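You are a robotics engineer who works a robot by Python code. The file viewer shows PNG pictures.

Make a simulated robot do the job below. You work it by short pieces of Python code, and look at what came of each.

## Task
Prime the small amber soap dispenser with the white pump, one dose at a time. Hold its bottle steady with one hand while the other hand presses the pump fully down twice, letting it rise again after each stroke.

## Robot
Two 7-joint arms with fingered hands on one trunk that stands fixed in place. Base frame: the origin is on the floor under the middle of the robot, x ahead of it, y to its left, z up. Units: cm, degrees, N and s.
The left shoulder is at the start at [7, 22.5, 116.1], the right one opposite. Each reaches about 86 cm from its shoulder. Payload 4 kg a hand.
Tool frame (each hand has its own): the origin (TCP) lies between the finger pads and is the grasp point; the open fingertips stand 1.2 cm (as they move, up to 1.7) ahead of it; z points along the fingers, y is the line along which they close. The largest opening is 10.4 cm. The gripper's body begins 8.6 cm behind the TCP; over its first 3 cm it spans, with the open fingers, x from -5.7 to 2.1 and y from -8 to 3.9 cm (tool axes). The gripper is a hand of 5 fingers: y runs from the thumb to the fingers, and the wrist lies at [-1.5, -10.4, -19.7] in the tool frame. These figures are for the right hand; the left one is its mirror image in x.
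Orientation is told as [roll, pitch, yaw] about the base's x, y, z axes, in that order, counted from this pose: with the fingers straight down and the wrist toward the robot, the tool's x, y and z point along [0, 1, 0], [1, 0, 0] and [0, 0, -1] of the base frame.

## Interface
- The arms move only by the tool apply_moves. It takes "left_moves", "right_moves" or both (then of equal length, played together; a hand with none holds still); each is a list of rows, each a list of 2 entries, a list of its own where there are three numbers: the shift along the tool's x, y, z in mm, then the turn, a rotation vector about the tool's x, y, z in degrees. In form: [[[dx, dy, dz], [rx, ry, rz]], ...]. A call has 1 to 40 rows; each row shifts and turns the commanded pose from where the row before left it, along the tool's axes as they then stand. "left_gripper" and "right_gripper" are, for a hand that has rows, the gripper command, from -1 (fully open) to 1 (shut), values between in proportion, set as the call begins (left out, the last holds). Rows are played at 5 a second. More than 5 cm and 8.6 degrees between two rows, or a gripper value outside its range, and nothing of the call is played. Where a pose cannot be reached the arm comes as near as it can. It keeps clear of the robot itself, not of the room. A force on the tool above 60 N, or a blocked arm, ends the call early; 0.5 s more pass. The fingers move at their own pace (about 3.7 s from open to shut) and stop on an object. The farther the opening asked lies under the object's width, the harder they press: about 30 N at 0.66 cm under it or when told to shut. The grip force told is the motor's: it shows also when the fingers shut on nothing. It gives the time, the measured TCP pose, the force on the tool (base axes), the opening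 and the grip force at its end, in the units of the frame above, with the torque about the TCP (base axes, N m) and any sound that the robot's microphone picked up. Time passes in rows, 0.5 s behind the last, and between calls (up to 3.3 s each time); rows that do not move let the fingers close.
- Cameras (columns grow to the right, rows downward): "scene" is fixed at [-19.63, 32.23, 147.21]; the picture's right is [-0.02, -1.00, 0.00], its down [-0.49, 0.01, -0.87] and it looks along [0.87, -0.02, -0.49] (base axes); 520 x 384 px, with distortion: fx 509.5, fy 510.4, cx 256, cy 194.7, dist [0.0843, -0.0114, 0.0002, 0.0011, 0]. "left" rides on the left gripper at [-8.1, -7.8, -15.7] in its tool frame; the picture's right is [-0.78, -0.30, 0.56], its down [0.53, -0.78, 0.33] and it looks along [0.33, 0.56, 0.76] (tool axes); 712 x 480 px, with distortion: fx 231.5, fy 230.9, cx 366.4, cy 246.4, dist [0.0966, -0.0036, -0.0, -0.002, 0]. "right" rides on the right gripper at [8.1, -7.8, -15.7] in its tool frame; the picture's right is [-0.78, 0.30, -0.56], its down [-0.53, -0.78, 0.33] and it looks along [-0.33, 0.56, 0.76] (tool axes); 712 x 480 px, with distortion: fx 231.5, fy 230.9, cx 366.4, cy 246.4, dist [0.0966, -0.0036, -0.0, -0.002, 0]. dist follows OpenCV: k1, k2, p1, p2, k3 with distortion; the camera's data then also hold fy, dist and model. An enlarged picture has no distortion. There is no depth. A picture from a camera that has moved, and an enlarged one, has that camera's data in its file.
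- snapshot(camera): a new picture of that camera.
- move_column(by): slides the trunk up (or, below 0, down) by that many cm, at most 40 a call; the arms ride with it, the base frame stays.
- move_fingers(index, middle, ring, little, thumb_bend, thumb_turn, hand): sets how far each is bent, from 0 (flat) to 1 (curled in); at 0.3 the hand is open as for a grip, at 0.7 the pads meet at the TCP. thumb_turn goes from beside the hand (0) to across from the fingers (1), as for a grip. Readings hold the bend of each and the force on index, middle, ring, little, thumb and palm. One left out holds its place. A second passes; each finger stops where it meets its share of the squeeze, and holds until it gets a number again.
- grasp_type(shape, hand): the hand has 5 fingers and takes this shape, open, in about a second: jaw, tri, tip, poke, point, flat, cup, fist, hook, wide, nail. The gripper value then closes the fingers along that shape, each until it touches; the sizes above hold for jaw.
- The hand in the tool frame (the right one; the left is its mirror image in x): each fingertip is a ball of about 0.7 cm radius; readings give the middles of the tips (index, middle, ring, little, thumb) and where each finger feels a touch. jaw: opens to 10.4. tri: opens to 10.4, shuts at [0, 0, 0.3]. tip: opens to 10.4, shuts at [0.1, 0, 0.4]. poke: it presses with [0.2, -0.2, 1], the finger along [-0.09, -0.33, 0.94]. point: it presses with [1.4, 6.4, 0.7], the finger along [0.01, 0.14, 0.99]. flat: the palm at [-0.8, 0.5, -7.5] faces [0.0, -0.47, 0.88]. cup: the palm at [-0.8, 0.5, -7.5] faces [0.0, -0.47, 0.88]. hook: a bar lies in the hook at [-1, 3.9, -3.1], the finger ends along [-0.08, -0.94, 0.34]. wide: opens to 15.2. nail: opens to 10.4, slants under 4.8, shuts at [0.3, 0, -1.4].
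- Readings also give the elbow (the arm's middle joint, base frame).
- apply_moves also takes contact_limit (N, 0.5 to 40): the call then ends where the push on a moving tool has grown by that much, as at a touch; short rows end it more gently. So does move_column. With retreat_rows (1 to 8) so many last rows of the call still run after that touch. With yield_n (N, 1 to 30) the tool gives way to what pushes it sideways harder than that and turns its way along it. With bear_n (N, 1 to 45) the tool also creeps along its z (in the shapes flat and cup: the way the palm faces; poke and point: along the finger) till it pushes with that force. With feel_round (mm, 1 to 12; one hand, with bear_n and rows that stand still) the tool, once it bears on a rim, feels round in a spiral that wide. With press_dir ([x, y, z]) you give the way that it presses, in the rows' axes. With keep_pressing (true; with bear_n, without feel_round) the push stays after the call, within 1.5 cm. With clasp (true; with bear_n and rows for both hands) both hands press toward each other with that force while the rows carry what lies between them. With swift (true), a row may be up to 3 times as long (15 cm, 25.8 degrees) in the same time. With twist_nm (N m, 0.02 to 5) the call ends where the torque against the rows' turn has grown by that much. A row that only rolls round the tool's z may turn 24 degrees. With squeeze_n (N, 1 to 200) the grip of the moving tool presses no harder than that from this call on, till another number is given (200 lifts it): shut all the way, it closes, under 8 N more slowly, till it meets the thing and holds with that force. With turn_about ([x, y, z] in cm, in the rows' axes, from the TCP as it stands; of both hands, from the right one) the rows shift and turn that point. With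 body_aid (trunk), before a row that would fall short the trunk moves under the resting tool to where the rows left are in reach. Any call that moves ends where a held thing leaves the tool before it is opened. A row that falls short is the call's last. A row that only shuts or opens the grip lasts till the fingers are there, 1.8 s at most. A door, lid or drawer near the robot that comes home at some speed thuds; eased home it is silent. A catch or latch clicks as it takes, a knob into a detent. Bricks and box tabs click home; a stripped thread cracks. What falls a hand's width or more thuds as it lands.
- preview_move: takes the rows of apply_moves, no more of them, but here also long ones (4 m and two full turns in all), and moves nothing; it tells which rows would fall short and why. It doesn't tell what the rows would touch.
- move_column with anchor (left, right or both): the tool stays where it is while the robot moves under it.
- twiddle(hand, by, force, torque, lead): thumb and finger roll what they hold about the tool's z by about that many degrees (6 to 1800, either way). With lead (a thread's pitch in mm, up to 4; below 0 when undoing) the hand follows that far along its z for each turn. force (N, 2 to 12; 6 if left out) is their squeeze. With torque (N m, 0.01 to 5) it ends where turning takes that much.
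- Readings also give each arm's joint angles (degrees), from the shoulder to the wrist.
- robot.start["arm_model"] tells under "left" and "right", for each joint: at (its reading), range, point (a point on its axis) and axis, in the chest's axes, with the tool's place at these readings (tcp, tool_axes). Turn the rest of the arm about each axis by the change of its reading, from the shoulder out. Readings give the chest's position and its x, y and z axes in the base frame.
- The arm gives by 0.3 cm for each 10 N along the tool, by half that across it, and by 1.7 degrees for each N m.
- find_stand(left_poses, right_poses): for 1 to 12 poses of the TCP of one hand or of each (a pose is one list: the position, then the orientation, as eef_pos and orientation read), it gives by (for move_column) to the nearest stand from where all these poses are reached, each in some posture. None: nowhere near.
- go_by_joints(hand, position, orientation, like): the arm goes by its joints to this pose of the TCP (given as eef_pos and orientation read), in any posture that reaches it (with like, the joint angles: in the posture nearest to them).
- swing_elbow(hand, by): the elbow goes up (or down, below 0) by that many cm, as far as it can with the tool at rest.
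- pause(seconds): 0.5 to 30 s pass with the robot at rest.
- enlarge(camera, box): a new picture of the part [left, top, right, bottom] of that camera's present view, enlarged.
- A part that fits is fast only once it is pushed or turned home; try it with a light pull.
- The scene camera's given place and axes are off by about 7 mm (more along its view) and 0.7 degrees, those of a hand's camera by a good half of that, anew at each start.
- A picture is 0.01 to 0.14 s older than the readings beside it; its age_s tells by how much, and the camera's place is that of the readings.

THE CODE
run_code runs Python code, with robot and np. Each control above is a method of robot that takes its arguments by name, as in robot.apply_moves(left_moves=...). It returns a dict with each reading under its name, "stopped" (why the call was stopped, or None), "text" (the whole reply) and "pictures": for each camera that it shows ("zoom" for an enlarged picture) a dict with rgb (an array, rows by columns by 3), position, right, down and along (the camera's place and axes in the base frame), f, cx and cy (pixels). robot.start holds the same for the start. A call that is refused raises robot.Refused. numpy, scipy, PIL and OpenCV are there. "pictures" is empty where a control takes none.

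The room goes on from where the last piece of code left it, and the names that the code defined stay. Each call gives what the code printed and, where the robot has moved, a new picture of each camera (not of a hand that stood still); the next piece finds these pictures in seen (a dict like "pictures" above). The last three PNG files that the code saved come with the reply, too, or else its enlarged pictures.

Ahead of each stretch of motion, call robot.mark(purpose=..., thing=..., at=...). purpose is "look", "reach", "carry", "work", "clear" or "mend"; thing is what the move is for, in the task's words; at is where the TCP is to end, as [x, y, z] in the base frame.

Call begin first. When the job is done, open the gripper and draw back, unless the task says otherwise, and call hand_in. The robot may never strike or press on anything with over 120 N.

Request:
begin()

```text
The code runs in /workdir/runs/start0.
time_s: 0.0
left_eef_pos: [33.27, 51.55, 117.06]
left_orientation: [0.0, -0.1, 0.1]
left_wrist_force: [0.0, -1.6, -0.7]
left_torque: [-0.01, -0.03, 0.0]
left_width: 10.37
left_grasp_force: 0.1
left_shape: jaw
left_bend: [0.3, 0.3, 0.3, 0.3, 0.3, 0.97]
left_finger forces: [0.0, 0.0, 0.0, 0.1, 0.0, 0.0]
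left_fingertips: [[-0.62, 5.8, 0.28], [1.13, 5.91, 0.46], [2.77, 6.07, 0.09], [4.36, 5.65, -1.9], [0.09, -5.87, 0.18]]
left_joint angles: [76.4, 112.0, -41.7, 109.8, 105.8, -84.2, 4.6]
left_elbow: [-3.31, 53.53, 120.48]
right_eef_pos: [43.65, 6.51, 118.54]
right_orientation: [-0.1, -0.1, 0.0]
right_wrist_force: [-0.3, -0.2, 0.7]
right_torque: [0.03, 0.01, 0.0]
right_width: 10.35
right_grasp_force: 0.1
right_shape: jaw
right_bend: [0.3, 0.3, 0.3, 0.3, 0.3, 0.97]
right_finger forces: [0.1, 0.1, 0.0, 0.1, 0.0, 0.1]
right_fingertips: [[0.58, 5.7, 0.32], [-1.12, 5.9, 0.43], [-2.81, 5.87, 0.04], [-4.31, 5.71, -1.97], [-0.02, -5.87, 0.21]]
right_joint angles: [123.6, 9.3, -83.1, 100.7, -92.1, 96.9, -88.8]
right_elbow: [34.11, -25.77, 134.39]
trunk travel left (down, up): [-65.6, 28.4]
chest position: [0.06, -0.03, 116.11]
chest axes: [[1.0, 0.0, -0.0001], [0.0, 1.0, -0.0002], [0.0001, 0.0002, 1.0]]
at 0 s; pictures: scene, right, left
```

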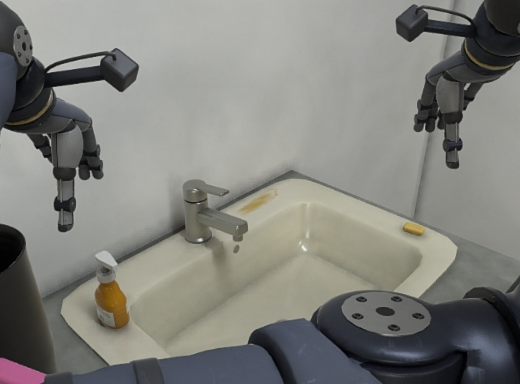

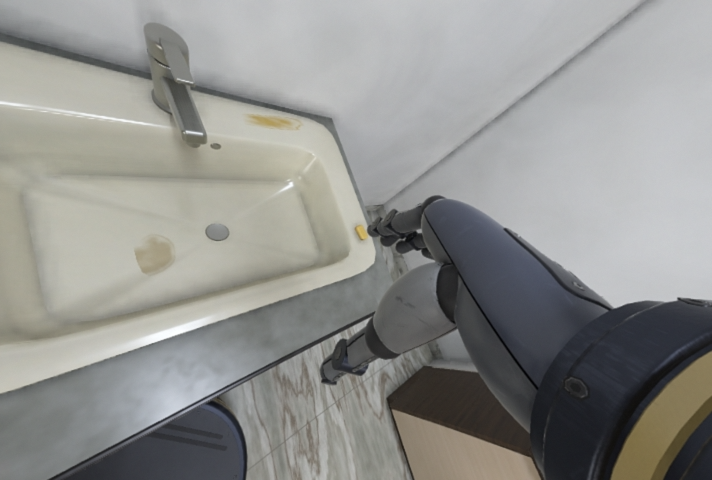

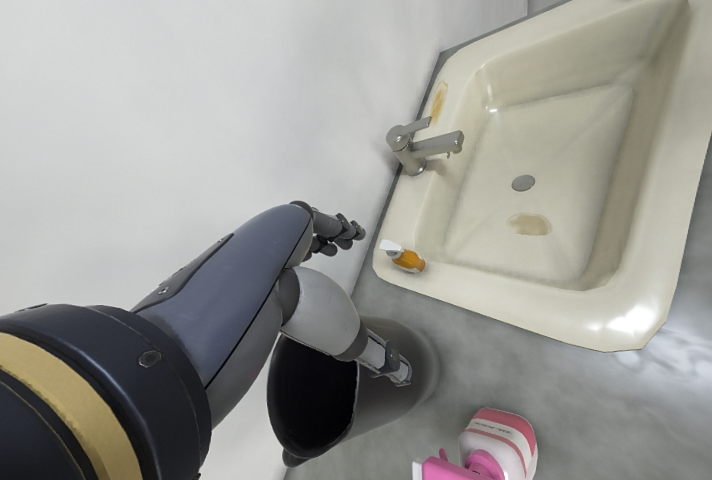

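```python
import json
from PIL import Image
S=robot.start
print([k for k in S.keys()])
for c,p in S['pictures'].items():
    print(c,{k:v for k,v in p.items() if k!='rgb'})
print(json.dumps(S['arm_model'],default=str))
z1=robot.enlarge(camera='scene',box=[65,240,165,340])
z2=robot.enlarge(camera='left',box=[360,215,450,295])
for n,z in (('z1',z1),('z2',z2)):
    p=z['pictures']['zoom']
    print({k:v for k,v in p.items() if k!='rgb'},p['rgb'].shape)
    Image.fromarray(p['rgb']).save(n+'.png')
```

```text
['stopped', 'text', 'time_s', 'left_eef_pos', 'left_orientation', 'left_wrist_force', 'left_torque', 'left_width', 'left_grasp_force', 'left_shape', 'left_bend', 'left_finger forces', 'left_fingertips', 'left_joint angles', 'left_elbow', 'right_eef_pos', 'right_orientation', 'right_wrist_force', 'right_torque', 'right_width', 'right_grasp_force', 'right_shape', 'right_bend', 'right_finger forces', 'right_fingertips', 'right_joint angles', 'right_elbow', 'trunk travel left (down, up)', 'chest position', 'chest axes', 'pictures', 'arm_model']
scene {'position': array([-19.63,  32.23, 147.21]), 'right': array([-0.0211, -0.9998,  0.    ]), 'down': array([-0.4899,  0.0104, -0.8717]), 'along': array([ 0.8715, -0.0184, -0.49  ]), 'f': 509.5, 'cx': 256.0, 'cy': 194.7, 'fy': 510.4, 'dist': array([ 0.0843, -0.0114,  0.0002,  0.0011,  0.    ]), 'model': 'radial', 'age_s': 0.038}
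right {'position': array([ 35.81,  14.55, 134.27]), 'right': array([ 0.297 , -0.7751,  0.5576]), 'down': array([-0.7766, -0.5358, -0.3313]), 'along': array([ 0.5556, -0.3347, -0.7611]), 'f': 231.5, 'cx': 366.4, 'cy': 246.4, 'fy': 230.9, 'dist': array([ 0.0966, -0.0036, -0.    , -0.002 ,  0.    ]), 'model': 'radial', 'age_s': 0.033}
left {'position': array([ 25.47,  43.47, 132.67]), 'right': array([-0.295 , -0.7748, -0.5591]), 'down': array([-0.7758,  0.5358, -0.3332]), 'along': array([ 0.5578,  0.3354, -0.7592]), 'f': 231.5, 'cx': 366.4, 'cy': 246.4, 'fy': 230.9, 'dist': array([ 0.0966, -0.0036, -0.    , -0.002 ,  0.    ]), 'model': 'radial', 'age_s': 0.042}
{"left": {"at": [76.39, 111.98, -41.65, 109.84, 105.77, -84.18, 4.65], "range": [[-66.0, 170.0], [-23.0, 147.0], [-147.0, 147.0], [2.0, 144.0], [-164.0, 164.0], [-115.0, 115.0], [-172.0, 172.0]], "point": [[6.99, 15.47, 0.01], [6.99, 22.47, 0.01], [3.38, 31.65, 0.89], [-3.47, 53.57, 4.09], [4.83, 54.68, 9.78], [22.79, 52.98, 20.67], [26.11, 52.98, 16.28]], "axis": [[0.0, -1.0, -0.0002], [0.2352, -0.0002, 0.972], [0.3638, -0.9273, -0.0882], [0.5171, 0.2799, -0.8089], [-0.8522, 0.0808, -0.5169], [-0.0643, -0.9967, -0.0498], [-0.603, -0.001, 0.7977]], "slides": [false, false, false, false, false, false, false], "tcp": [33.26, 51.5, 0.96], "tool_axes": [[-0.0003, 1.0, 0.001], [1.0, 0.0003, 0.0015], [0.0015, 0.001, -1.0]]}, "right": {"at": [123.6, 9.27, -83.09, 100.74, -92.12, 96.86, -88.85], "range": [[-66.0, 170.0], [-23.0, 147.0], [-147.0, 147.0], [2.0, 144.0], [-164.0, 164.0], [-115.0, 115.0], [-172.0, 172.0]], "point": [[6.99, -15.53, 0.0], [6.99, -22.53, 0.0], [15.12, -24.12, 5.41], [34.24, -25.89, 18.41], [35.01, -15.99, 20.38], [33.16, 4.93, 22.15], [36.47, 4.94, 17.75]], "axis": [[0.0, -1.0, -0.0002], [0.5535, 0.0002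, -0.8328], [0.8219, -0.1611, 0.5463], [-0.5657, -0.1189, 0.816], [-0.0878, 0.9926, 0.0837], [-0.7984, -0.0199, -0.6018], [0.6019, 0.0002, -0.7986]], "slides": [false, false, false, false, false, false, false], "tcp": [43.61, 6.44, 2.42], "tool_axes": [[0.0001, 1.0, 0.0003], [1.0, -0.0001, 0.0001], [0.0001, 0.0003, -1.0]]}}
{'position': array([-19.63,  32.23, 147.21]), 'right': array([-0.0211, -0.9998,  0.    ]), 'down': array([-0.4899,  0.0104, -0.8717]), 'along': array([ 0.8715, -0.0184, -0.49  ]), 'f': 1980.7, 'cx': 802.5, 'cy': -173.8, 'age_s': 0.038} (385, 520, 3)
{'position': array([ 25.47,  43.47, 132.67]), 'right': array([-0.295 , -0.7748, -0.5591]), 'down': array([-0.7758,  0.5358, -0.3332]), 'along': array([ 0.5578,  0.3354, -0.7592]), 'f': 1393.9, 'cx': 126.1, 'cy': 189.0, 'age_s': 0.042} (481, 712, 3)
at 0 s; pictures: z1.png, z2.png
```

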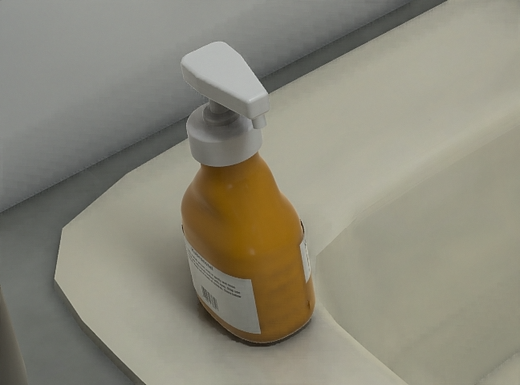

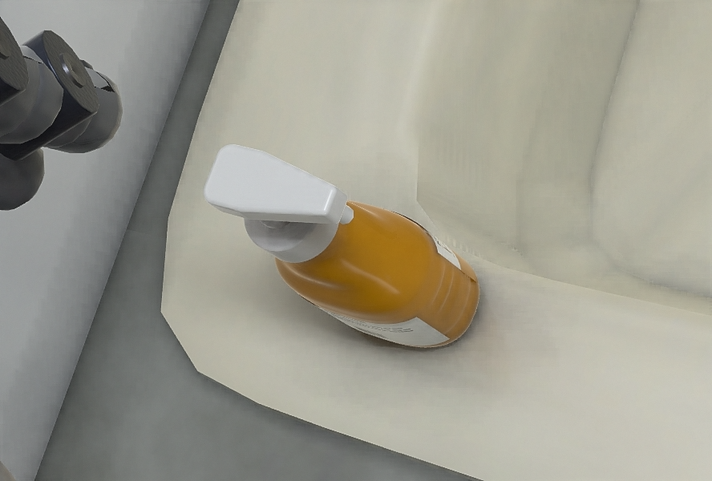

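```python
import cv2
from scipy.spatial.transform import Rotation as Rot
def ray(p,u,v):
    if 'dist' in p:
        K=np.array([[p['f'],0,p['cx']],[0,p.get('fy',p['f']),p['cy']],[0,0,1]])
        x,y=cv2.undistortPoints(np.array([[[u,v]]],float),K,np.array(p['dist']))[0,0]
    else:
        x=(u-p['cx'])/p['f'];y=(v-p['cy'])/p.get('fy',p['f'])
    d=x*np.array(p['right'])+y*np.array(p['down'])+np.array(p['along'])
    return np.array(p['position'],float),d/np.linalg.norm(d)
def tri(*rs):
    A=np.zeros((3,3));b=np.zeros(3)
    for o,d in rs:
        M=np.eye(3)-np.outer(d,d);A+=M;b+=M@o
    X=np.linalg.solve(A,b)
    return X.round(2),[round(float(np.linalg.norm(np.cross(X-o,d))),2) for o,d in rs]
def atz(r,z):
    o,d=r;return (o+d*(z-o[2])/d[2]).round(2)
def proj(p,X):
    X=np.atleast_2d(np.array(X,float))-p['position']
    c=np.stack([X@p['right'],X@p['down'],X@p['along']],1)
    K=np.array([[p['f'],0,p['cx']],[0,p.get('fy',p['f']),p['cy']],[0,0,1]])
    uv,_=cv2.projectPoints(c,np.zeros(3),np.zeros(3),K,np.array(p.get('dist',np.zeros(5)),float))
    return uv[:,0]
A=z1['pictures']['zoom'];B=z2['pictures']['zoom']
for n,a,b in [('nozzle tip',(260,127),(350,217)),('head front near corner top',(249,103),(327,215)),('head front far corner',(268,94),(335,187)),('head back near',(181,61),(205,193)),('head back far',(219,41),(228,145)),('label low corner',(260,333),(449,339)),('label top corner',(251,280),(417,317))]:
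    print(n,tri(ray(A,*a),ray(B,*b)))
def zoom(cam,box,name,scale=1):
    p=robot.enlarge(camera=cam,box=box)['pictures']['zoom']
    im=Image.fromarray(p['rgb'])
    if scale!=1: im=im.resize((im.width*scale,im.height*scale),Image.LANCZOS)
    im.save(name+'.png');return p
Image.fromarray(S['pictures']['scene']['rgb']).resize((1560,1152),Image.LANCZOS).save('s.png')
Image.fromarray(S['pictures']['left']['rgb']).resize((1424,960),Image.LANCZOS).save('l.png')
Image.fromarray(S['pictures']['right']['rgb']).resize((1424,960),Image.LANCZOS).save('r.png')
```

```text
nozzle tip (array([46.81, 53.27, 95.71]), [0.22, 0.22])
head front near corner top (array([46.41, 53.45, 97.27]), [0.2, 0.2])
head front far corner (array([47.13, 52.86, 97.18]), [0.18, 0.18])
head back near (array([49.76, 57.01, 96.97]), [0.31, 0.31])
head back far (array([50.37, 55.44, 97.57]), [0.32, 0.32])
label low corner (array([46.66, 54.8 , 84.36]), [0.17, 0.17])
label top corner (array([46.63, 54.76, 87.49]), [0.18, 0.18])
at 0 s; pictures: s.png, l.png, r.png
```

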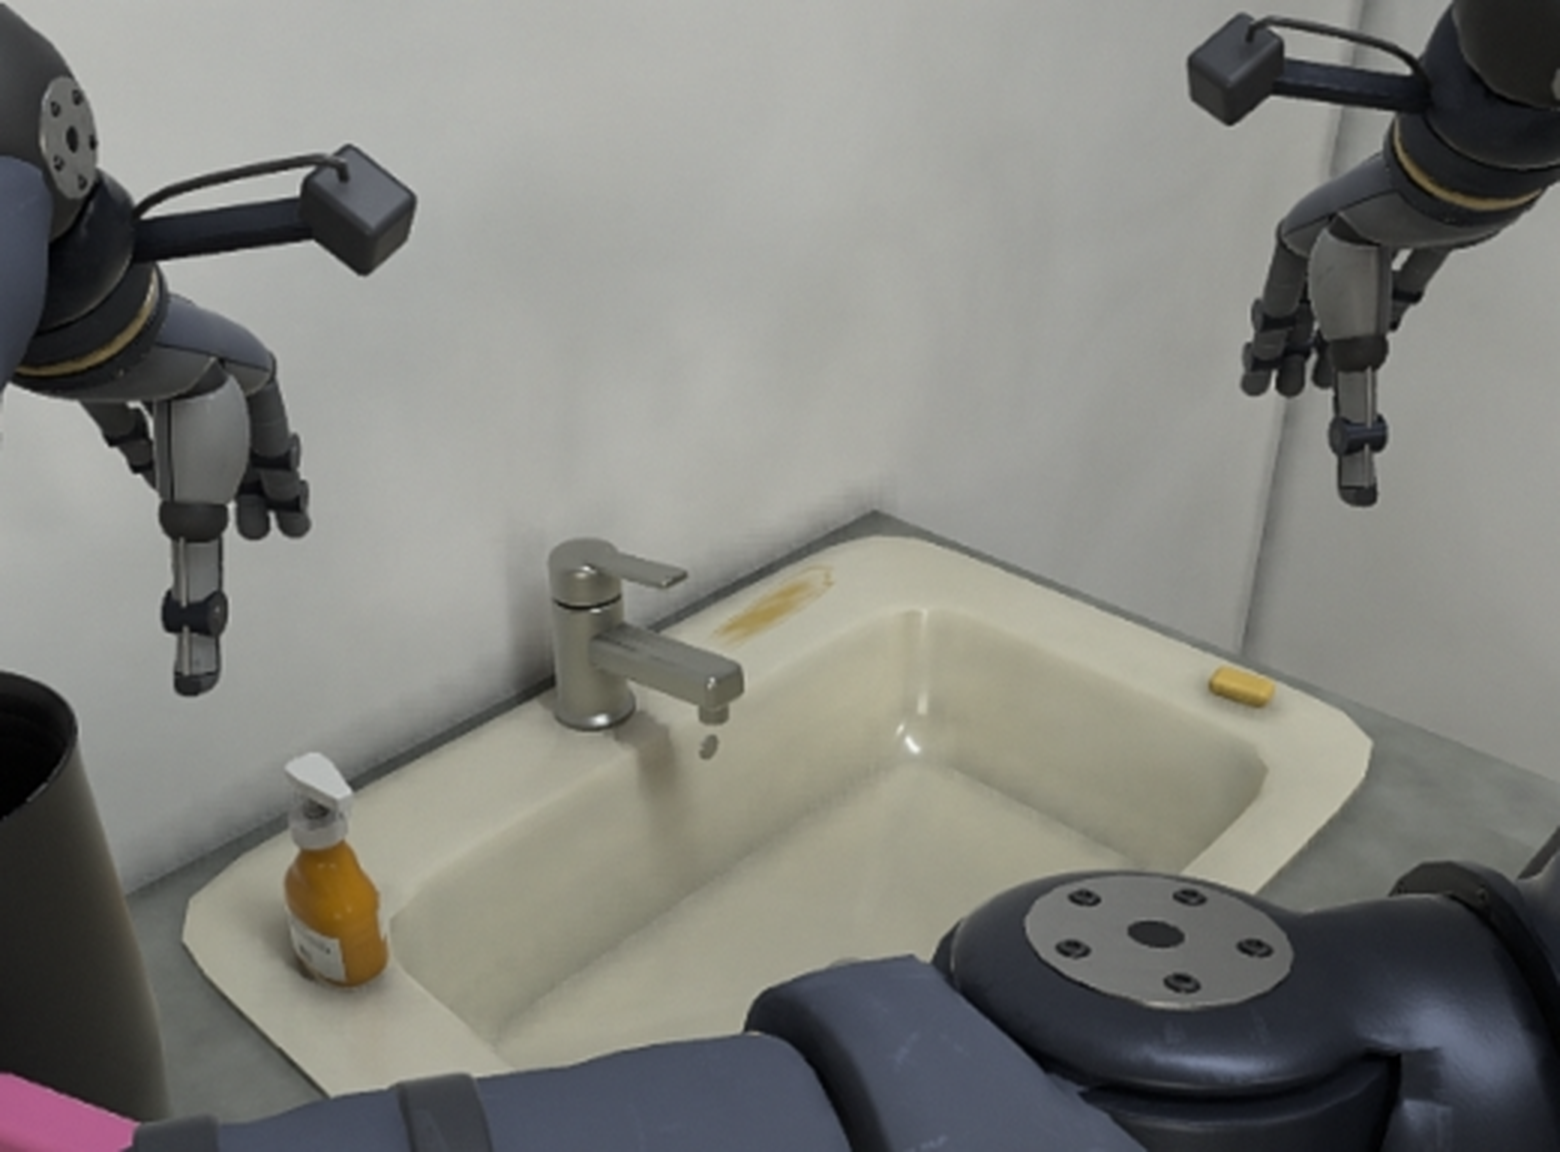

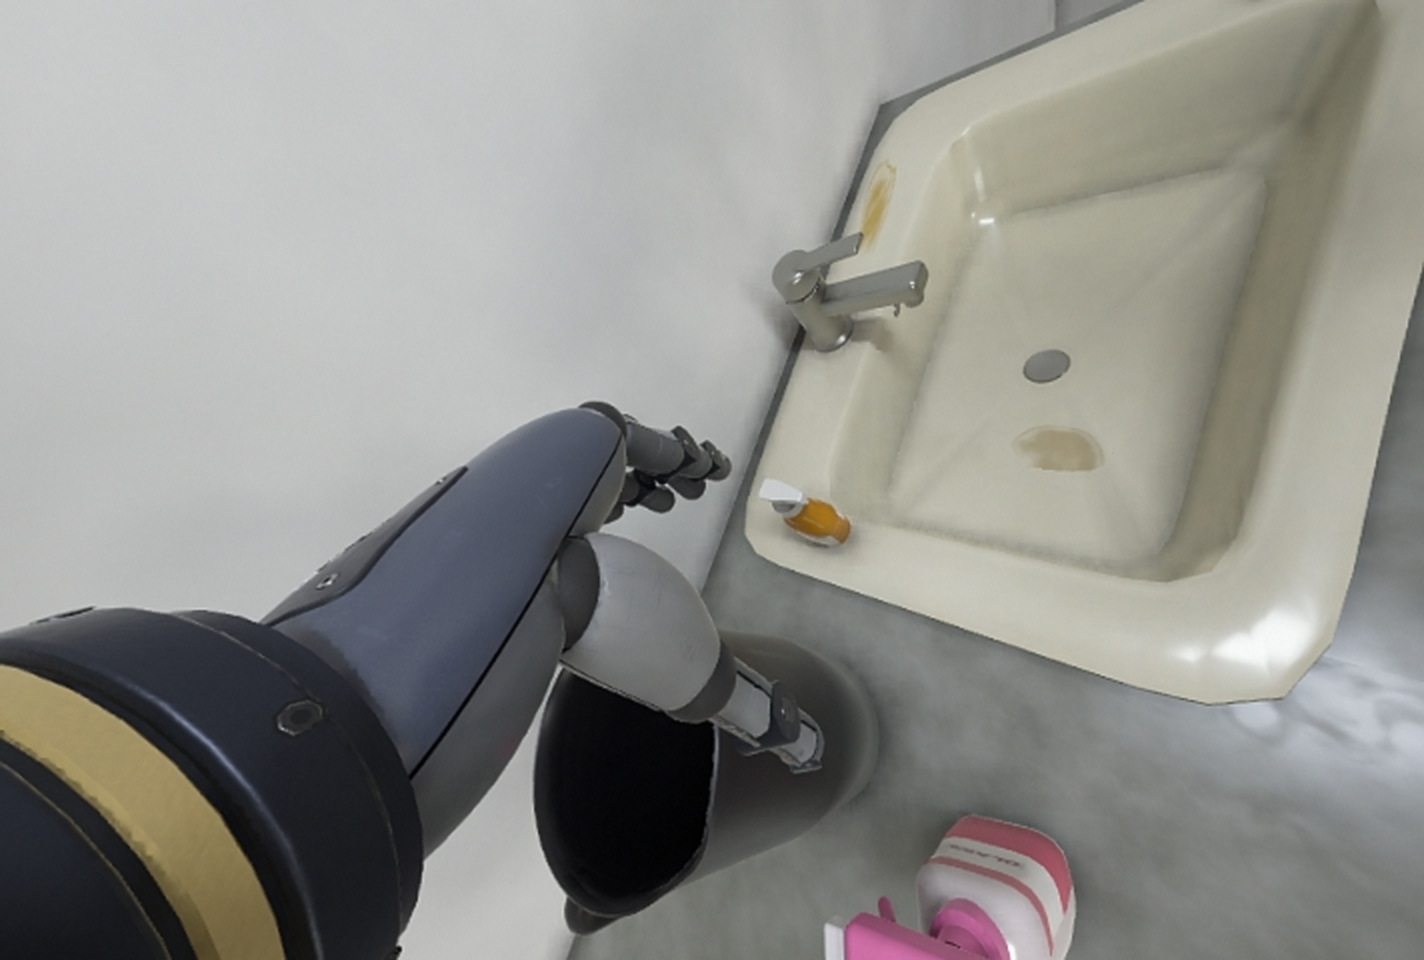

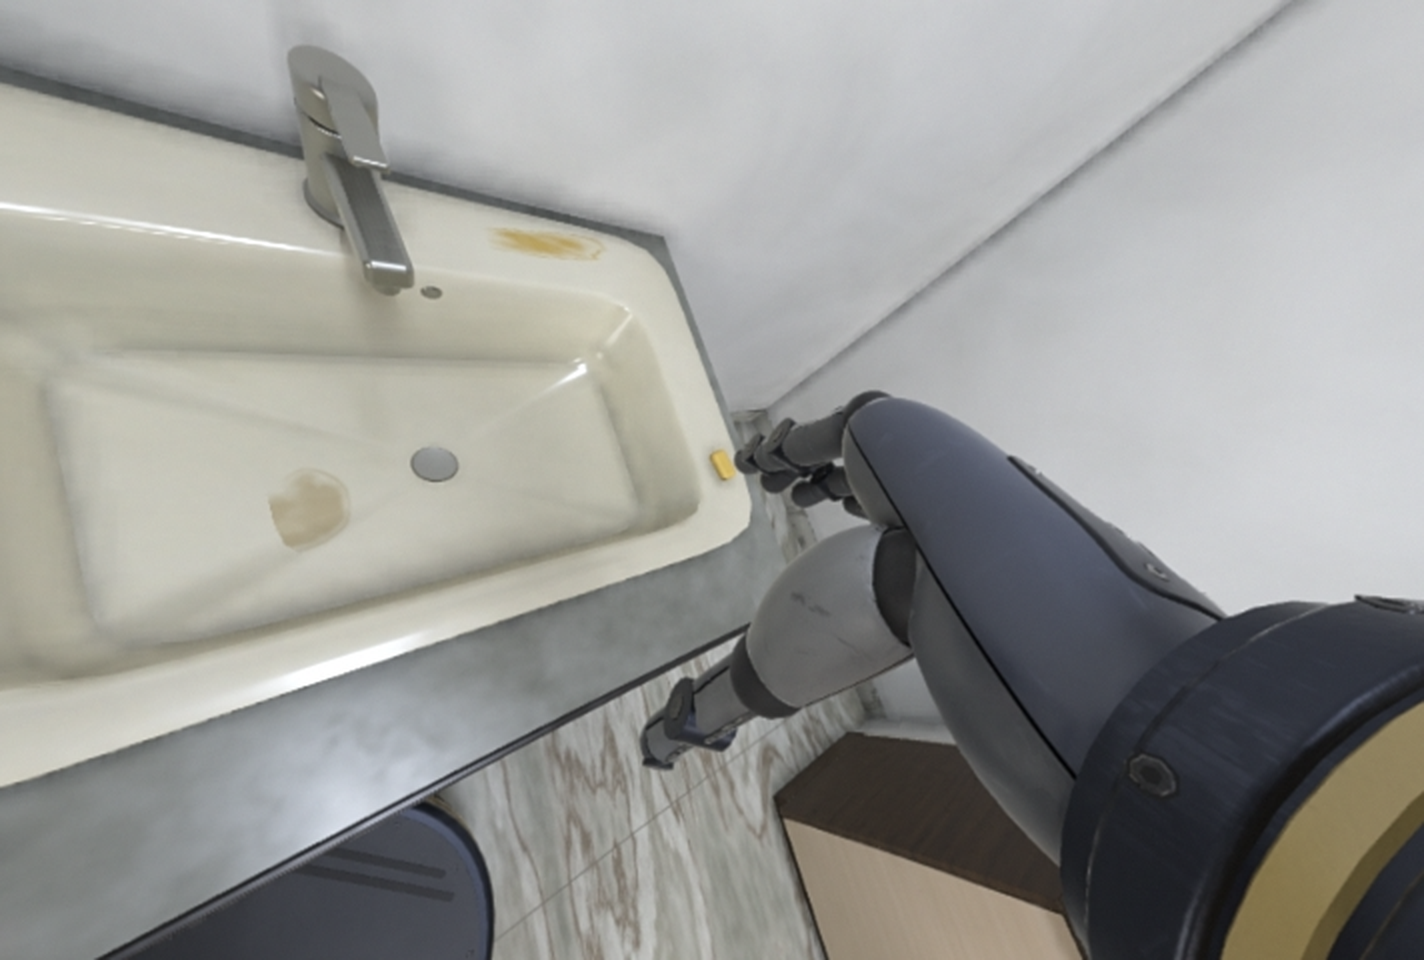

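```python
P=S['pictures'];sc,lc,rc=P['scene'],P['left'],P['right']
s=lambda u,v:ray(sc,(u+.5)/3-.5,(v+.5)/3-.5)
l=lambda u,v:ray(lc,(u+.5)/2-.5,(v+.5)/2-.5)
r=lambda u,v:ray(rc,(u+.5)/2-.5,(v+.5)/2-.5)
print('counter corner',tri(s(875,511),l(880,105),r(665,237)))
print('overflow',tri(s(709,746),r(431,292)))
print('drain',tri(l(1046,365),r(435,463)))
print('soap',tri(s(1242,684),r(723,464)))
print('sink corner',tri(s(182,940),l(757,553)), tri(s(190,898),l(745,533)))
print('spout tip',tri(s(714,715),l(914,298),r(389,289)))
print('lever tip',tri(s(675,577),l(860,243),r(370,164)))
print('tap top',tri(s(583,552),l(790,268),r(330,70)))
for z in (81,82):
    print('z',z)
    print('wall',atz(s(130,893),z),atz(s(550,675),z),atz(l(700,595),z),atz(l(570,940),z),atz(l(800,335),z))
    print('sink edge',[atz(l(*p),z) for p in [(757,553),(1205,705),(1285,697),(1335,640),(1420,280)]])
    print('counter front',[atz(r(*p),z) for p in [(100,958),(745,628)]])
    print('jug base',[atz(l(*p),z) for p in [(760,634),(850,670),(878,740),(850,800)]])
    print('spray base',[atz(l(*p),z) for p in [(965,817),(1055,835),(1075,900)]])
# orthophoto
def ortho(p,z,x0=0,x1=100,y0=0,y1=100,k=8):
    xs=np.arange(x1,x0,-1/k);ys=np.arange(y1,y0,-1/k)
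    X,Y=np.meshgrid(xs,ys,indexing='ij')
    W=np.stack([X.ravel(),Y.ravel(),np.full(X.size,z)],1)
    uv=proj(p,W).reshape(X.shape+(2,)).astype(np.float32)
    im=cv2.remap(np.ascontiguousarray(p['rgb']),uv[...,0],uv[...,1],cv2.INTER_LINEAR)
    for g in range(x0,x1,10): cv2.line(im,(0,(x1-g)*k),(im.shape[1],(x1-g)*k),(0,255,255),1);cv2.putText(im,'x%d'%g,(2,(x1-g)*k-2),0,.4,(255,0,0))
    for g in range(y0,y1,10): cv2.line(im,((y1-g)*k,0),((y1-g)*k,im.shape[0]),(0,255,255),1);cv2.putText(im,'y%d'%g,((y1-g)*k,12),0,.4,(255,0,0))
    return im
Image.fromarray(ortho(lc,82)).save('o.png')
J1=zoom('left',[250,290,560,480],'j1')
J2=zoom('scene',[0,210,180,384],'j2',2)
```

```text
counter corner (array([106.92,  19.59,  83.42]), [0.36, 0.59, 0.28])
overflow (array([74.03, 34.72, 80.86]), [0.01, 0.01])
drain (array([60.21, 24.95, 70.61]), [0.27, 0.27])
soap (array([74.41, -4.05, 85.66]), [0.28, 0.28])
sink corner (array([52.04, 65.73, 82.82]), [0.33, 0.33]) (array([55.31, 66.17, 83.24]), [0.36, 0.36])
spout tip (array([65.98, 33.98, 88.79]), [0.29, 0.23, 0.18])
lever tip (array([67.87, 36.35, 98.32]), [0.38, 0.54, 0.25])
tap top (array([74.2 , 42.93, 96.95]), [0.34, 0.61, 0.34])
z 81
wall [58.66 71.73 81.  ] [83.87 47.55 81.  ] [52.14 76.61 81.  ] [ 23.21 106.24  81.  ] [80.86 46.57 81.  ]
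sink edge [array([53.  , 66.17, 81.  ]), array([23.91, 37.53, 81.  ]), array([23.22, 33.68, 81.  ]), array([25.38, 29.35, 81.  ]), array([44.25,  9.91, 81.  ])]
counter front [array([21.76, 17.76, 81.  ]), array([ 57.19, -17.64,  81.  ])]
jug base [array([43.23, 69.7 , 81.  ]), array([35.23, 60.88, 81.  ]), array([28.62, 61.19, 81.  ]), array([25.11, 66.28, 81.  ])]
spray base [array([21.54, 56.88, 81.  ]), array([19.19, 51.24, 81.  ]), array([15.8 , 52.42, 81.  ])]
z 82
wall [57.47 71.13 82.  ] [82.3  47.32 82.  ] [51.62 75.97 82.  ] [ 23.25 105.03  82.  ] [79.79 46.51 82.  ]
sink edge [array([52.46, 65.73, 82.  ]), array([23.94, 37.65, 82.  ]), array([23.27, 33.87, 82.  ]), array([25.38, 29.62, 82.  ]), array([43.88, 10.56, 82.  ])]
counter front [array([22.02, 17.7 , 82.  ]), array([ 56.79, -17.03,  82.  ])]
jug base [array([42.89, 69.19, 82.  ]), array([35.04, 60.54, 82.  ]), array([28.56, 60.84, 82.  ]), array([25.12, 65.84, 82.  ])]
spray base [array([21.62, 56.62, 82.  ]), array([19.31, 51.09, 82.  ]), array([15.98, 52.24, 82.  ])]
at 0 s; pictures: o.png, j1.png, j2.png
```

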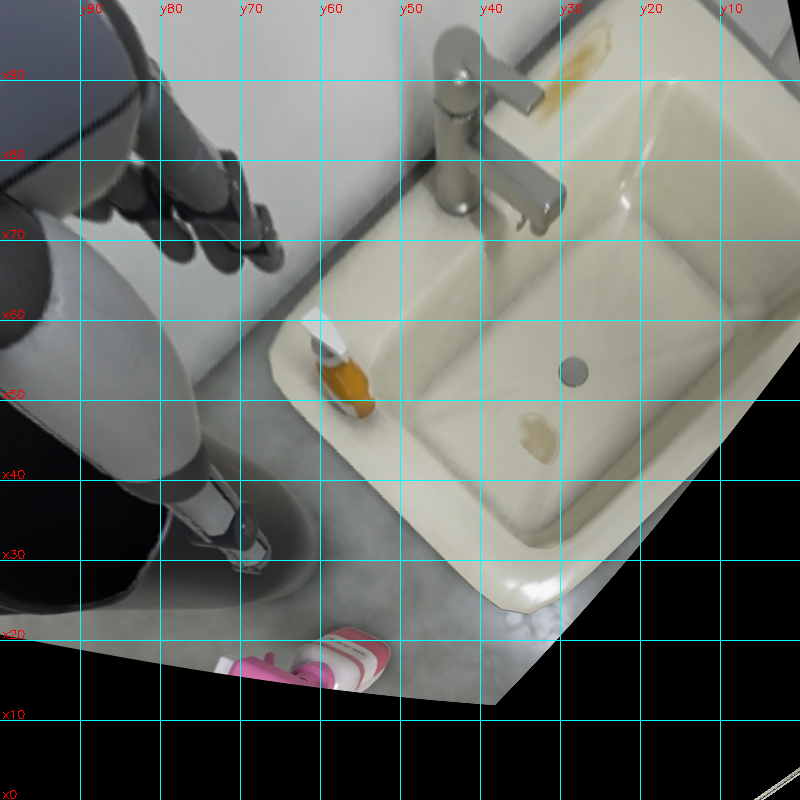

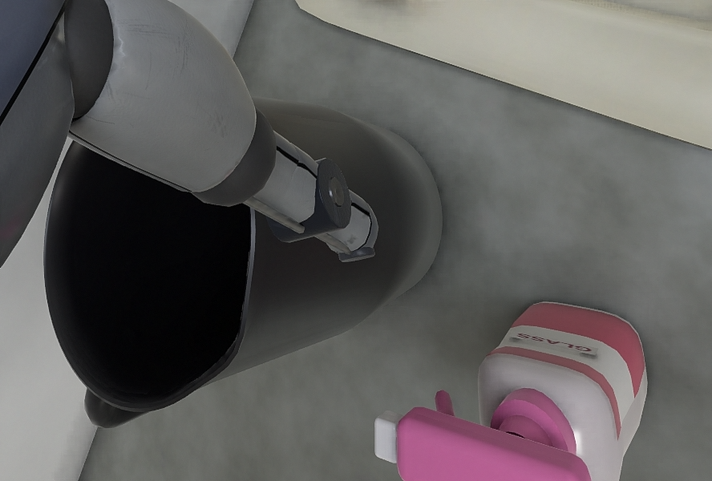

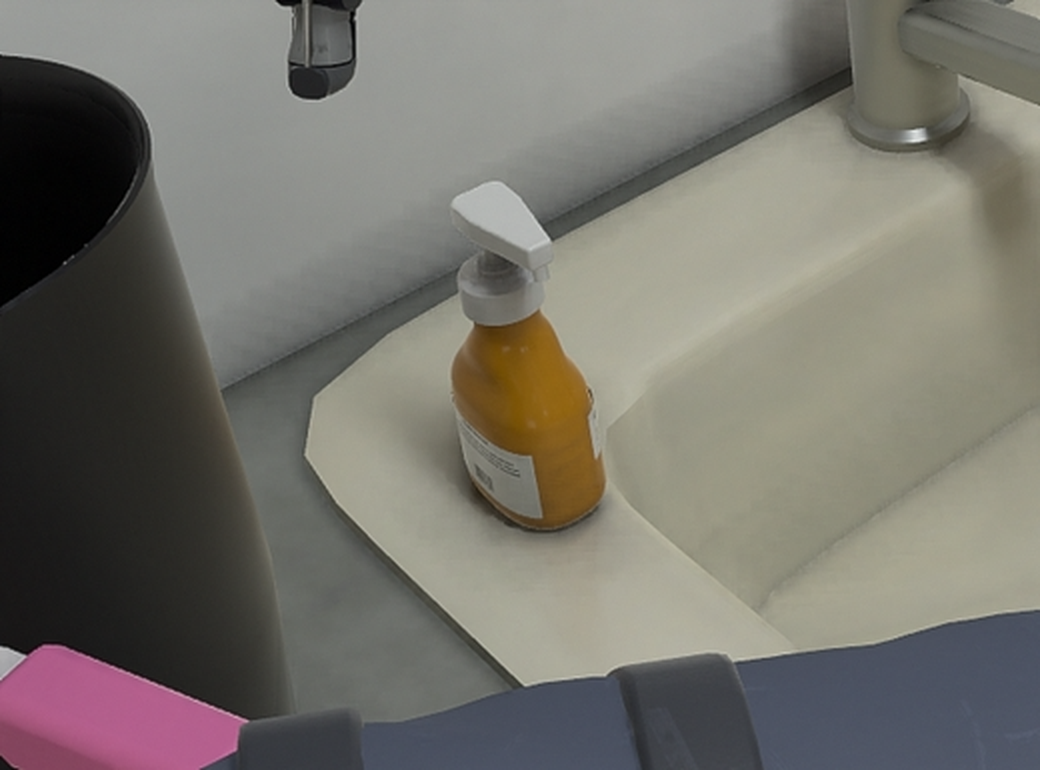

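```python
A2=zoom('scene',[80,248,145,332],'a2',2)
B2=zoom('left',[372,232,438,280],'b2',2)
print({k:v for k,v in A2.items() if k!='rgb'});print({k:v for k,v in B2.items() if k!='rgb'})
R0=np.array([[0,1,0],[1,0,0],[0,0,-1.]]).T
def R_of(o): return Rot.from_euler('xyz',o,degrees=True).as_matrix()@R0
def o_of(R): return Rot.from_matrix(R@R0.T).as_euler('xyz',degrees=True)
def Lside(psi,th,roll=0):
    p,t=np.radians([psi,th])
    z=np.array([np.cos(p)*np.cos(t),np.sin(p)*np.cos(t),-np.sin(t)])
    y=np.array([-np.sin(p),np.cos(p),0]);x=np.cross(y,z)
    return np.stack([x,y,z],1)@Rot.from_euler('z',roll,degrees=True).as_matrix()
for pitch in (0,-20,-40,-55,-62):
    for d in (0,4,8,12,16,20):
        pos=[49.3-d*.707,55.8-d*.707,97.5]
        try:
            r_=robot.find_stand(right_poses=[pos+[0,pitch,58]])
            print(pitch,d,r_.get('by'),r_['text'][:100])
        except robot.Refused as e: print(e)
print(robot.find_stand(left_poses=[[49.3,55.8,88]+list(o_of(Lside(45,22)))])['text'])
print('spray head',tri(ray(J2,46/2,645/2),ray(J1,415,407)), tri(ray(J2,0,690/2),ray(J1,400,470)))
```

```text
{'position': array([-19.63,  32.23, 147.21]), 'right': array([-0.0211, -0.9998,  0.    ]), 'down': array([-0.4899,  0.0104, -0.8717]), 'along': array([ 0.8715, -0.0184, -0.49  ]), 'f': 2361.9, 'cx': 919.0, 'cy': -244.1, 'age_s': 0.038}
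{'position': array([ 25.47,  43.47, 132.67]), 'right': array([-0.295 , -0.7748, -0.5591]), 'down': array([-0.7758,  0.5358, -0.3332]), 'along': array([ 0.5578,  0.3354, -0.7592]), 'f': 2318.1, 'cx': -27.8, 'cy': 144.6, 'age_s': 0.042}
0 0 None by: None
0 4 None by: None
0 8 None by: None
0 12 None by: None
0 16 None by: None
0 20 None by: None
-20 0 None by: None
-20 4 None by: None
-20 8 None by: None
-20 12 None by: None
-20 16 None by: None
-20 20 None by: None
-40 0 None by: None
-40 4 None by: None
-40 8 None by: None
-40 12 None by: None
-40 16 None by: None
-40 20 None by: None
-55 0 None by: None
-55 4 None by: None
-55 8 None by: None
-55 12 None by: None
-55 16 None by: None
-55 20 None by: None
-62 0 None by: None
-62 4 None by: None
-62 8 None by: None
-62 12 None by: None
-62 16 None by: None
-62 20 None by: None
by: 0.0
spray head (array([ 21.17,  58.24, 104.39]), [0.63, 0.63]) (array([ 19.55,  59.1 , 104.79]), [0.12, 0.12])
at 0 s; pictures: scene, a2.png, b2.png
```

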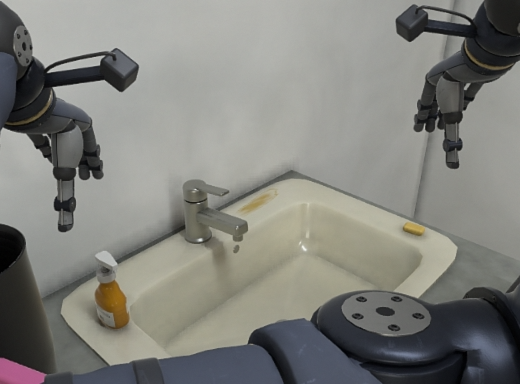

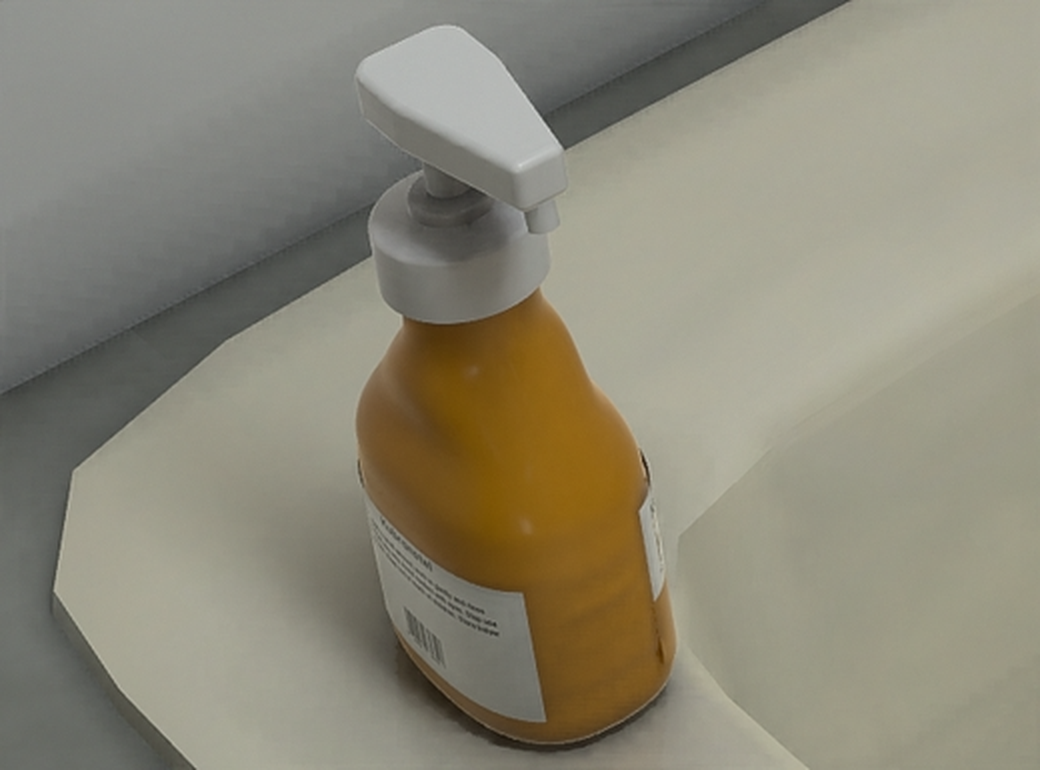

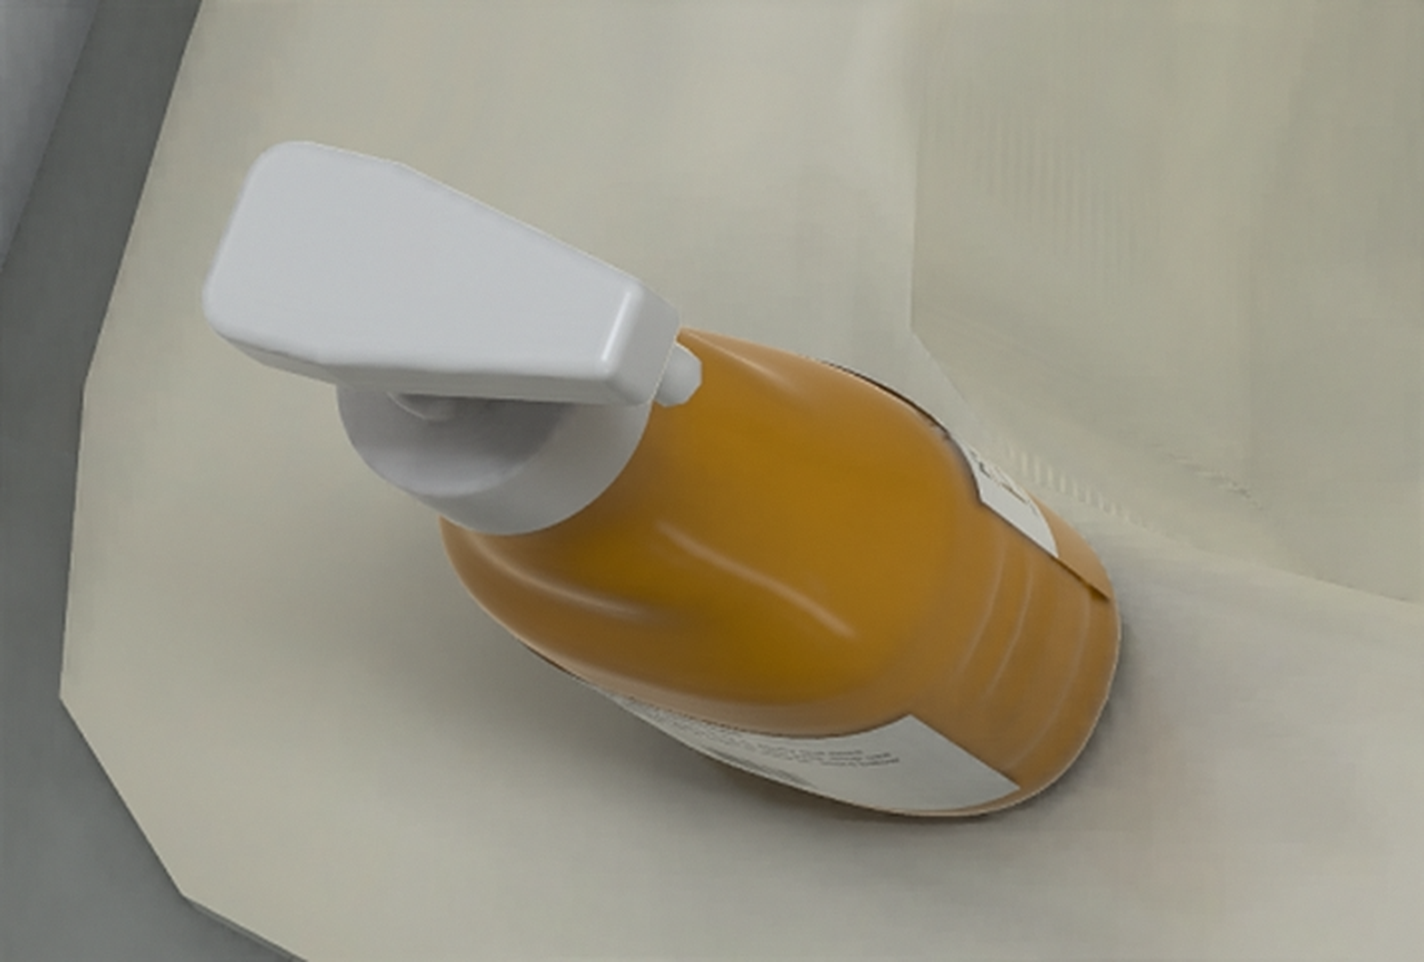

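```python
from scipy.optimize import least_squares
AM=S['arm_model']
def fk(hand,q,chest=(0.06,-0.03,116.11)):
    m=AM[hand];R=np.eye(3);t=np.zeros(3);pts=[]
    for i in range(7):
        p=np.array(m['point'][i]);a=np.array(m['axis'][i]);a=a/np.linalg.norm(a)
        pts.append(R@p+t)
        Ri=Rot.from_rotvec(a*np.radians(q[i]-m['at'][i])).as_matrix()
        t=t+R@(p-Ri@p);R=R@Ri
    return R@np.array(m['tcp'])+t+chest,R@np.array(m['tool_axes']).T,np.array(pts)+chest
def ik(hand,pos,R,q0,chest=(0.06,-0.03,116.11),elbow=None,w=0.01):
    rg=np.array(AM[hand]['range']);q0=np.array(q0,float)
    def f(q):
        p,Rq,pts=fk(hand,q,chest)
        e=[p-pos,30*Rot.from_matrix(Rq@R.T).as_rotvec(),w*0.3*(q-q0)]
        if elbow is not None:e.append(0.05*(pts[3]-elbow))
        return np.concatenate(e)
    r=least_squares(f,np.clip(q0,rg[:,0]+1,rg[:,1]-1),bounds=(rg[:,0],rg[:,1]))
    return r.x,np.linalg.norm(r.fun[:6])
def rows_from(poses):
    rows=[]
    for (p0,Ra),(p1,Rb) in zip(poses[:-1],poses[1:]):
        rows.append([[float(v) for v in Ra.T@(p1-p0)*10],[float(v) for v in Rot.from_matrix(Ra.T@Rb).as_rotvec(degrees=True)]])
    return rows
def bez(ctrl,t):
    c=np.array(ctrl,float)
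    while len(c)>1:c=c[:-1]*(1-t)+c[1:]*t
    return c[0]
def ease(n,a=0.2):
    v=np.minimum(1,np.minimum((np.arange(n)+.5)/(a*n),(n-np.arange(n)-.5)/(a*n)))
    return np.r_[0,np.cumsum(v)/v.sum()]
def path(ctrl,Ra,Rb,n,rs=(0,1),a=0.2):
    rv=Rot.from_matrix(Ra.T@Rb).as_rotvec()
    return [(bez(ctrl,t),Ra@Rot.from_rotvec(rv*np.clip((t-rs[0])/(rs[1]-rs[0]),0,1)).as_matrix()) for t in ease(n,a)]
pL=np.array(S['left_eef_pos']);RL=R_of(S['left_orientation'])
Rg=Lside(45,22);pg=np.array([49.3,55.8,88.2])
pre=pg-9*Rg[:,2]+[0,0,2]
print(pre,o_of(Rg))
ps=path([pL,[38,42,117],[39,45,103],pre],RL,Rg,26)
pv=robot.preview_move(left_moves=rows_from(ps))
print({k:v for k,v in pv.items() if k!='pictures'})
q=S['left_joint angles']
for p,R in ps[::2]:
    q,e=ik('left',p,R,q);pts=fk('left',q)[2]
    print(p.round(0),q.round(0),round(e,2),'el',pts[3].round(0),'wr',pts[5].round(0))
for el in ([10,50,115],[15,50,100],[18,40,90],[18,30,85],[30,45,120]):
    q2,e=ik('left',pg,Rg,q,elbow=np.array(el),w=0.001);pts=fk('left',q2)[2]
    print(q2.round(0),round(e,2),'el',pts[3].round(0),'wr',pts[5].round(0))
for b in ([40,20],[44,16],[48,12],[52,8]):
    print(b,robot.find_stand(left_poses=[b+[88]+list(o_of(Lside(-45,22)))],right_poses=[b+[97,0,-19,55]])['text'])
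```

```text
[43.39943808 49.89943808 93.57145934] [-68.   0. 135.]
{'stopped': None, 'text': 'left hand would fall short: row 11, 12, 13, 14, 15, 16, 17, 18, 19, 20, 21, 22, 23, 24 (row 11: joint 4 at its end (1 is at the shoulder); short by 1.3 cm and 7.0 degrees; another posture of the arm reaches the last pose; with body_aid the robot looks for a place from which the rows are in reach)\nleft fingertips at the last pose, as now bent (base frame): [[39.7, 54.3, 94.0], [39.2, 54.0, 92.4], [38.4, 53.4, 91.0], [37.0, 51.5, 90.3], [47.7, 45.8, 93.5]]', 'left hand would fall short': 'row 11, 12, 13, 14, 15, 16, 17, 18, 19, 20, 21, 22, 23, 24 (row 11: joint 4 at its end (1 is at the shoulder); short by 1.3 cm and 7.0 degrees; another posture of the arm reaches the last pose; with body_aid the robot looks for a place from which the rows are in reach)', 'left fingertips at the last pose, as now bent (base frame)': [[39.7, 54.3, 94.0], [39.2, 54.0, 92.4], [38.4, 53.4, 91.0], [37.0, 51.5, 90.3], [47.7, 45.8, 93.5]]}
[ 33.  52. 117.] [ 76. 112. -42. 110. 106. -84.   5.] 0.0 el [ -3.  54. 120.] wr [ 23.  53. 137.]
[ 34.  51. 117.] [ 77. 113. -42. 112. 105. -82.   8.] 0.0 el [ -4.  53. 120.] wr [ 23.  52. 136.]
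[ 34.  50. 117.] [ 78. 115. -44. 117. 102. -76.  18.] 0.0 el [ -5.  53. 120.] wr [ 22.  50. 135.]
[ 35.  48. 116.] [ 80. 119. -48. 126.  94. -68.  36.] 0.0 el [ -7.  52. 120.] wr [ 21.  47. 133.]
[ 36.  46. 115.] [ 82. 121. -53. 136.  80. -63.  58.] 0.0 el [ -8.  52. 120.] wr [ 20.  43. 129.]
[ 37.  46. 113.] [ 84. 121. -61. 144.  61. -65.  83.] 0.0 el [ -8.  52. 119.] wr [ 20.  40. 125.]
[ 38.  45. 110.] [ 92. 114. -74. 144.  46. -73.  98.] 2.81 el [ -5.  53. 116.] wr [ 22.  39. 123.]
[ 39.  45. 107.] [ 97. 106. -91. 144.  28. -84. 119.] 4.41 el [ -0.  55. 115.] wr [ 25.  37. 118.]
[ 40.  46. 105.] [  93.   95. -103.  144.   11. -100.  144.] 3.75 el [  6.  55. 116.] wr [ 28.  33. 112.]
[ 41.  47. 102.] [  87.   87. -109.  144.    6. -114.  166.] 0.89 el [ 11.  55. 115.] wr [ 28.  30. 108.]
[41. 48. 98.] [  -4.   51.   -8.  138.  -28. -115.  137.] 0.01 el [ 7. 48. 95.] wr [ 30.  29. 105.]
[42. 49. 96.] [  -0.   41.  -10.  129.  -38. -115.  142.] 0.0 el [ 9. 44. 91.] wr [ 34.  29. 102.]
[43. 50. 94.] [   3.   36.  -10.  123.  -41. -115.  147.] 0.0 el [10. 42. 89.] wr [ 37.  29. 100.]
[43. 50. 94.] [   4.   35.  -10.  121.  -42. -115.  149.] 0.0 el [11. 41. 89.] wr [ 37.  29. 100.]
[  16.   50.  -28.  100.  -21. -109.  172.] 0.06 el [15. 47. 95.] wr [43. 35. 94.]
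[  15.   50.  -28.  100.  -21. -109.  172.] 0.02 el [15. 47. 95.] wr [43. 35. 94.]
[   9.   34.   -9.  100.  -38. -100.  157.] 0.02 el [13. 41. 89.] wr [43. 35. 94.]
[ 10.  11.  13. 100. -58. -82. 140.] 0.01 el [14. 29. 85.] wr [43. 35. 94.]
[  16.   50.  -28.  100.  -21. -109.  172.] 0.1 el [15. 47. 95.] wr [43. 35. 94.]
[40, 20] by: 0.0
[44, 16] by: 0.0
[48, 12] by: 0.0
[52, 8] by: 0.0
at 0 s; pictures: scene
```

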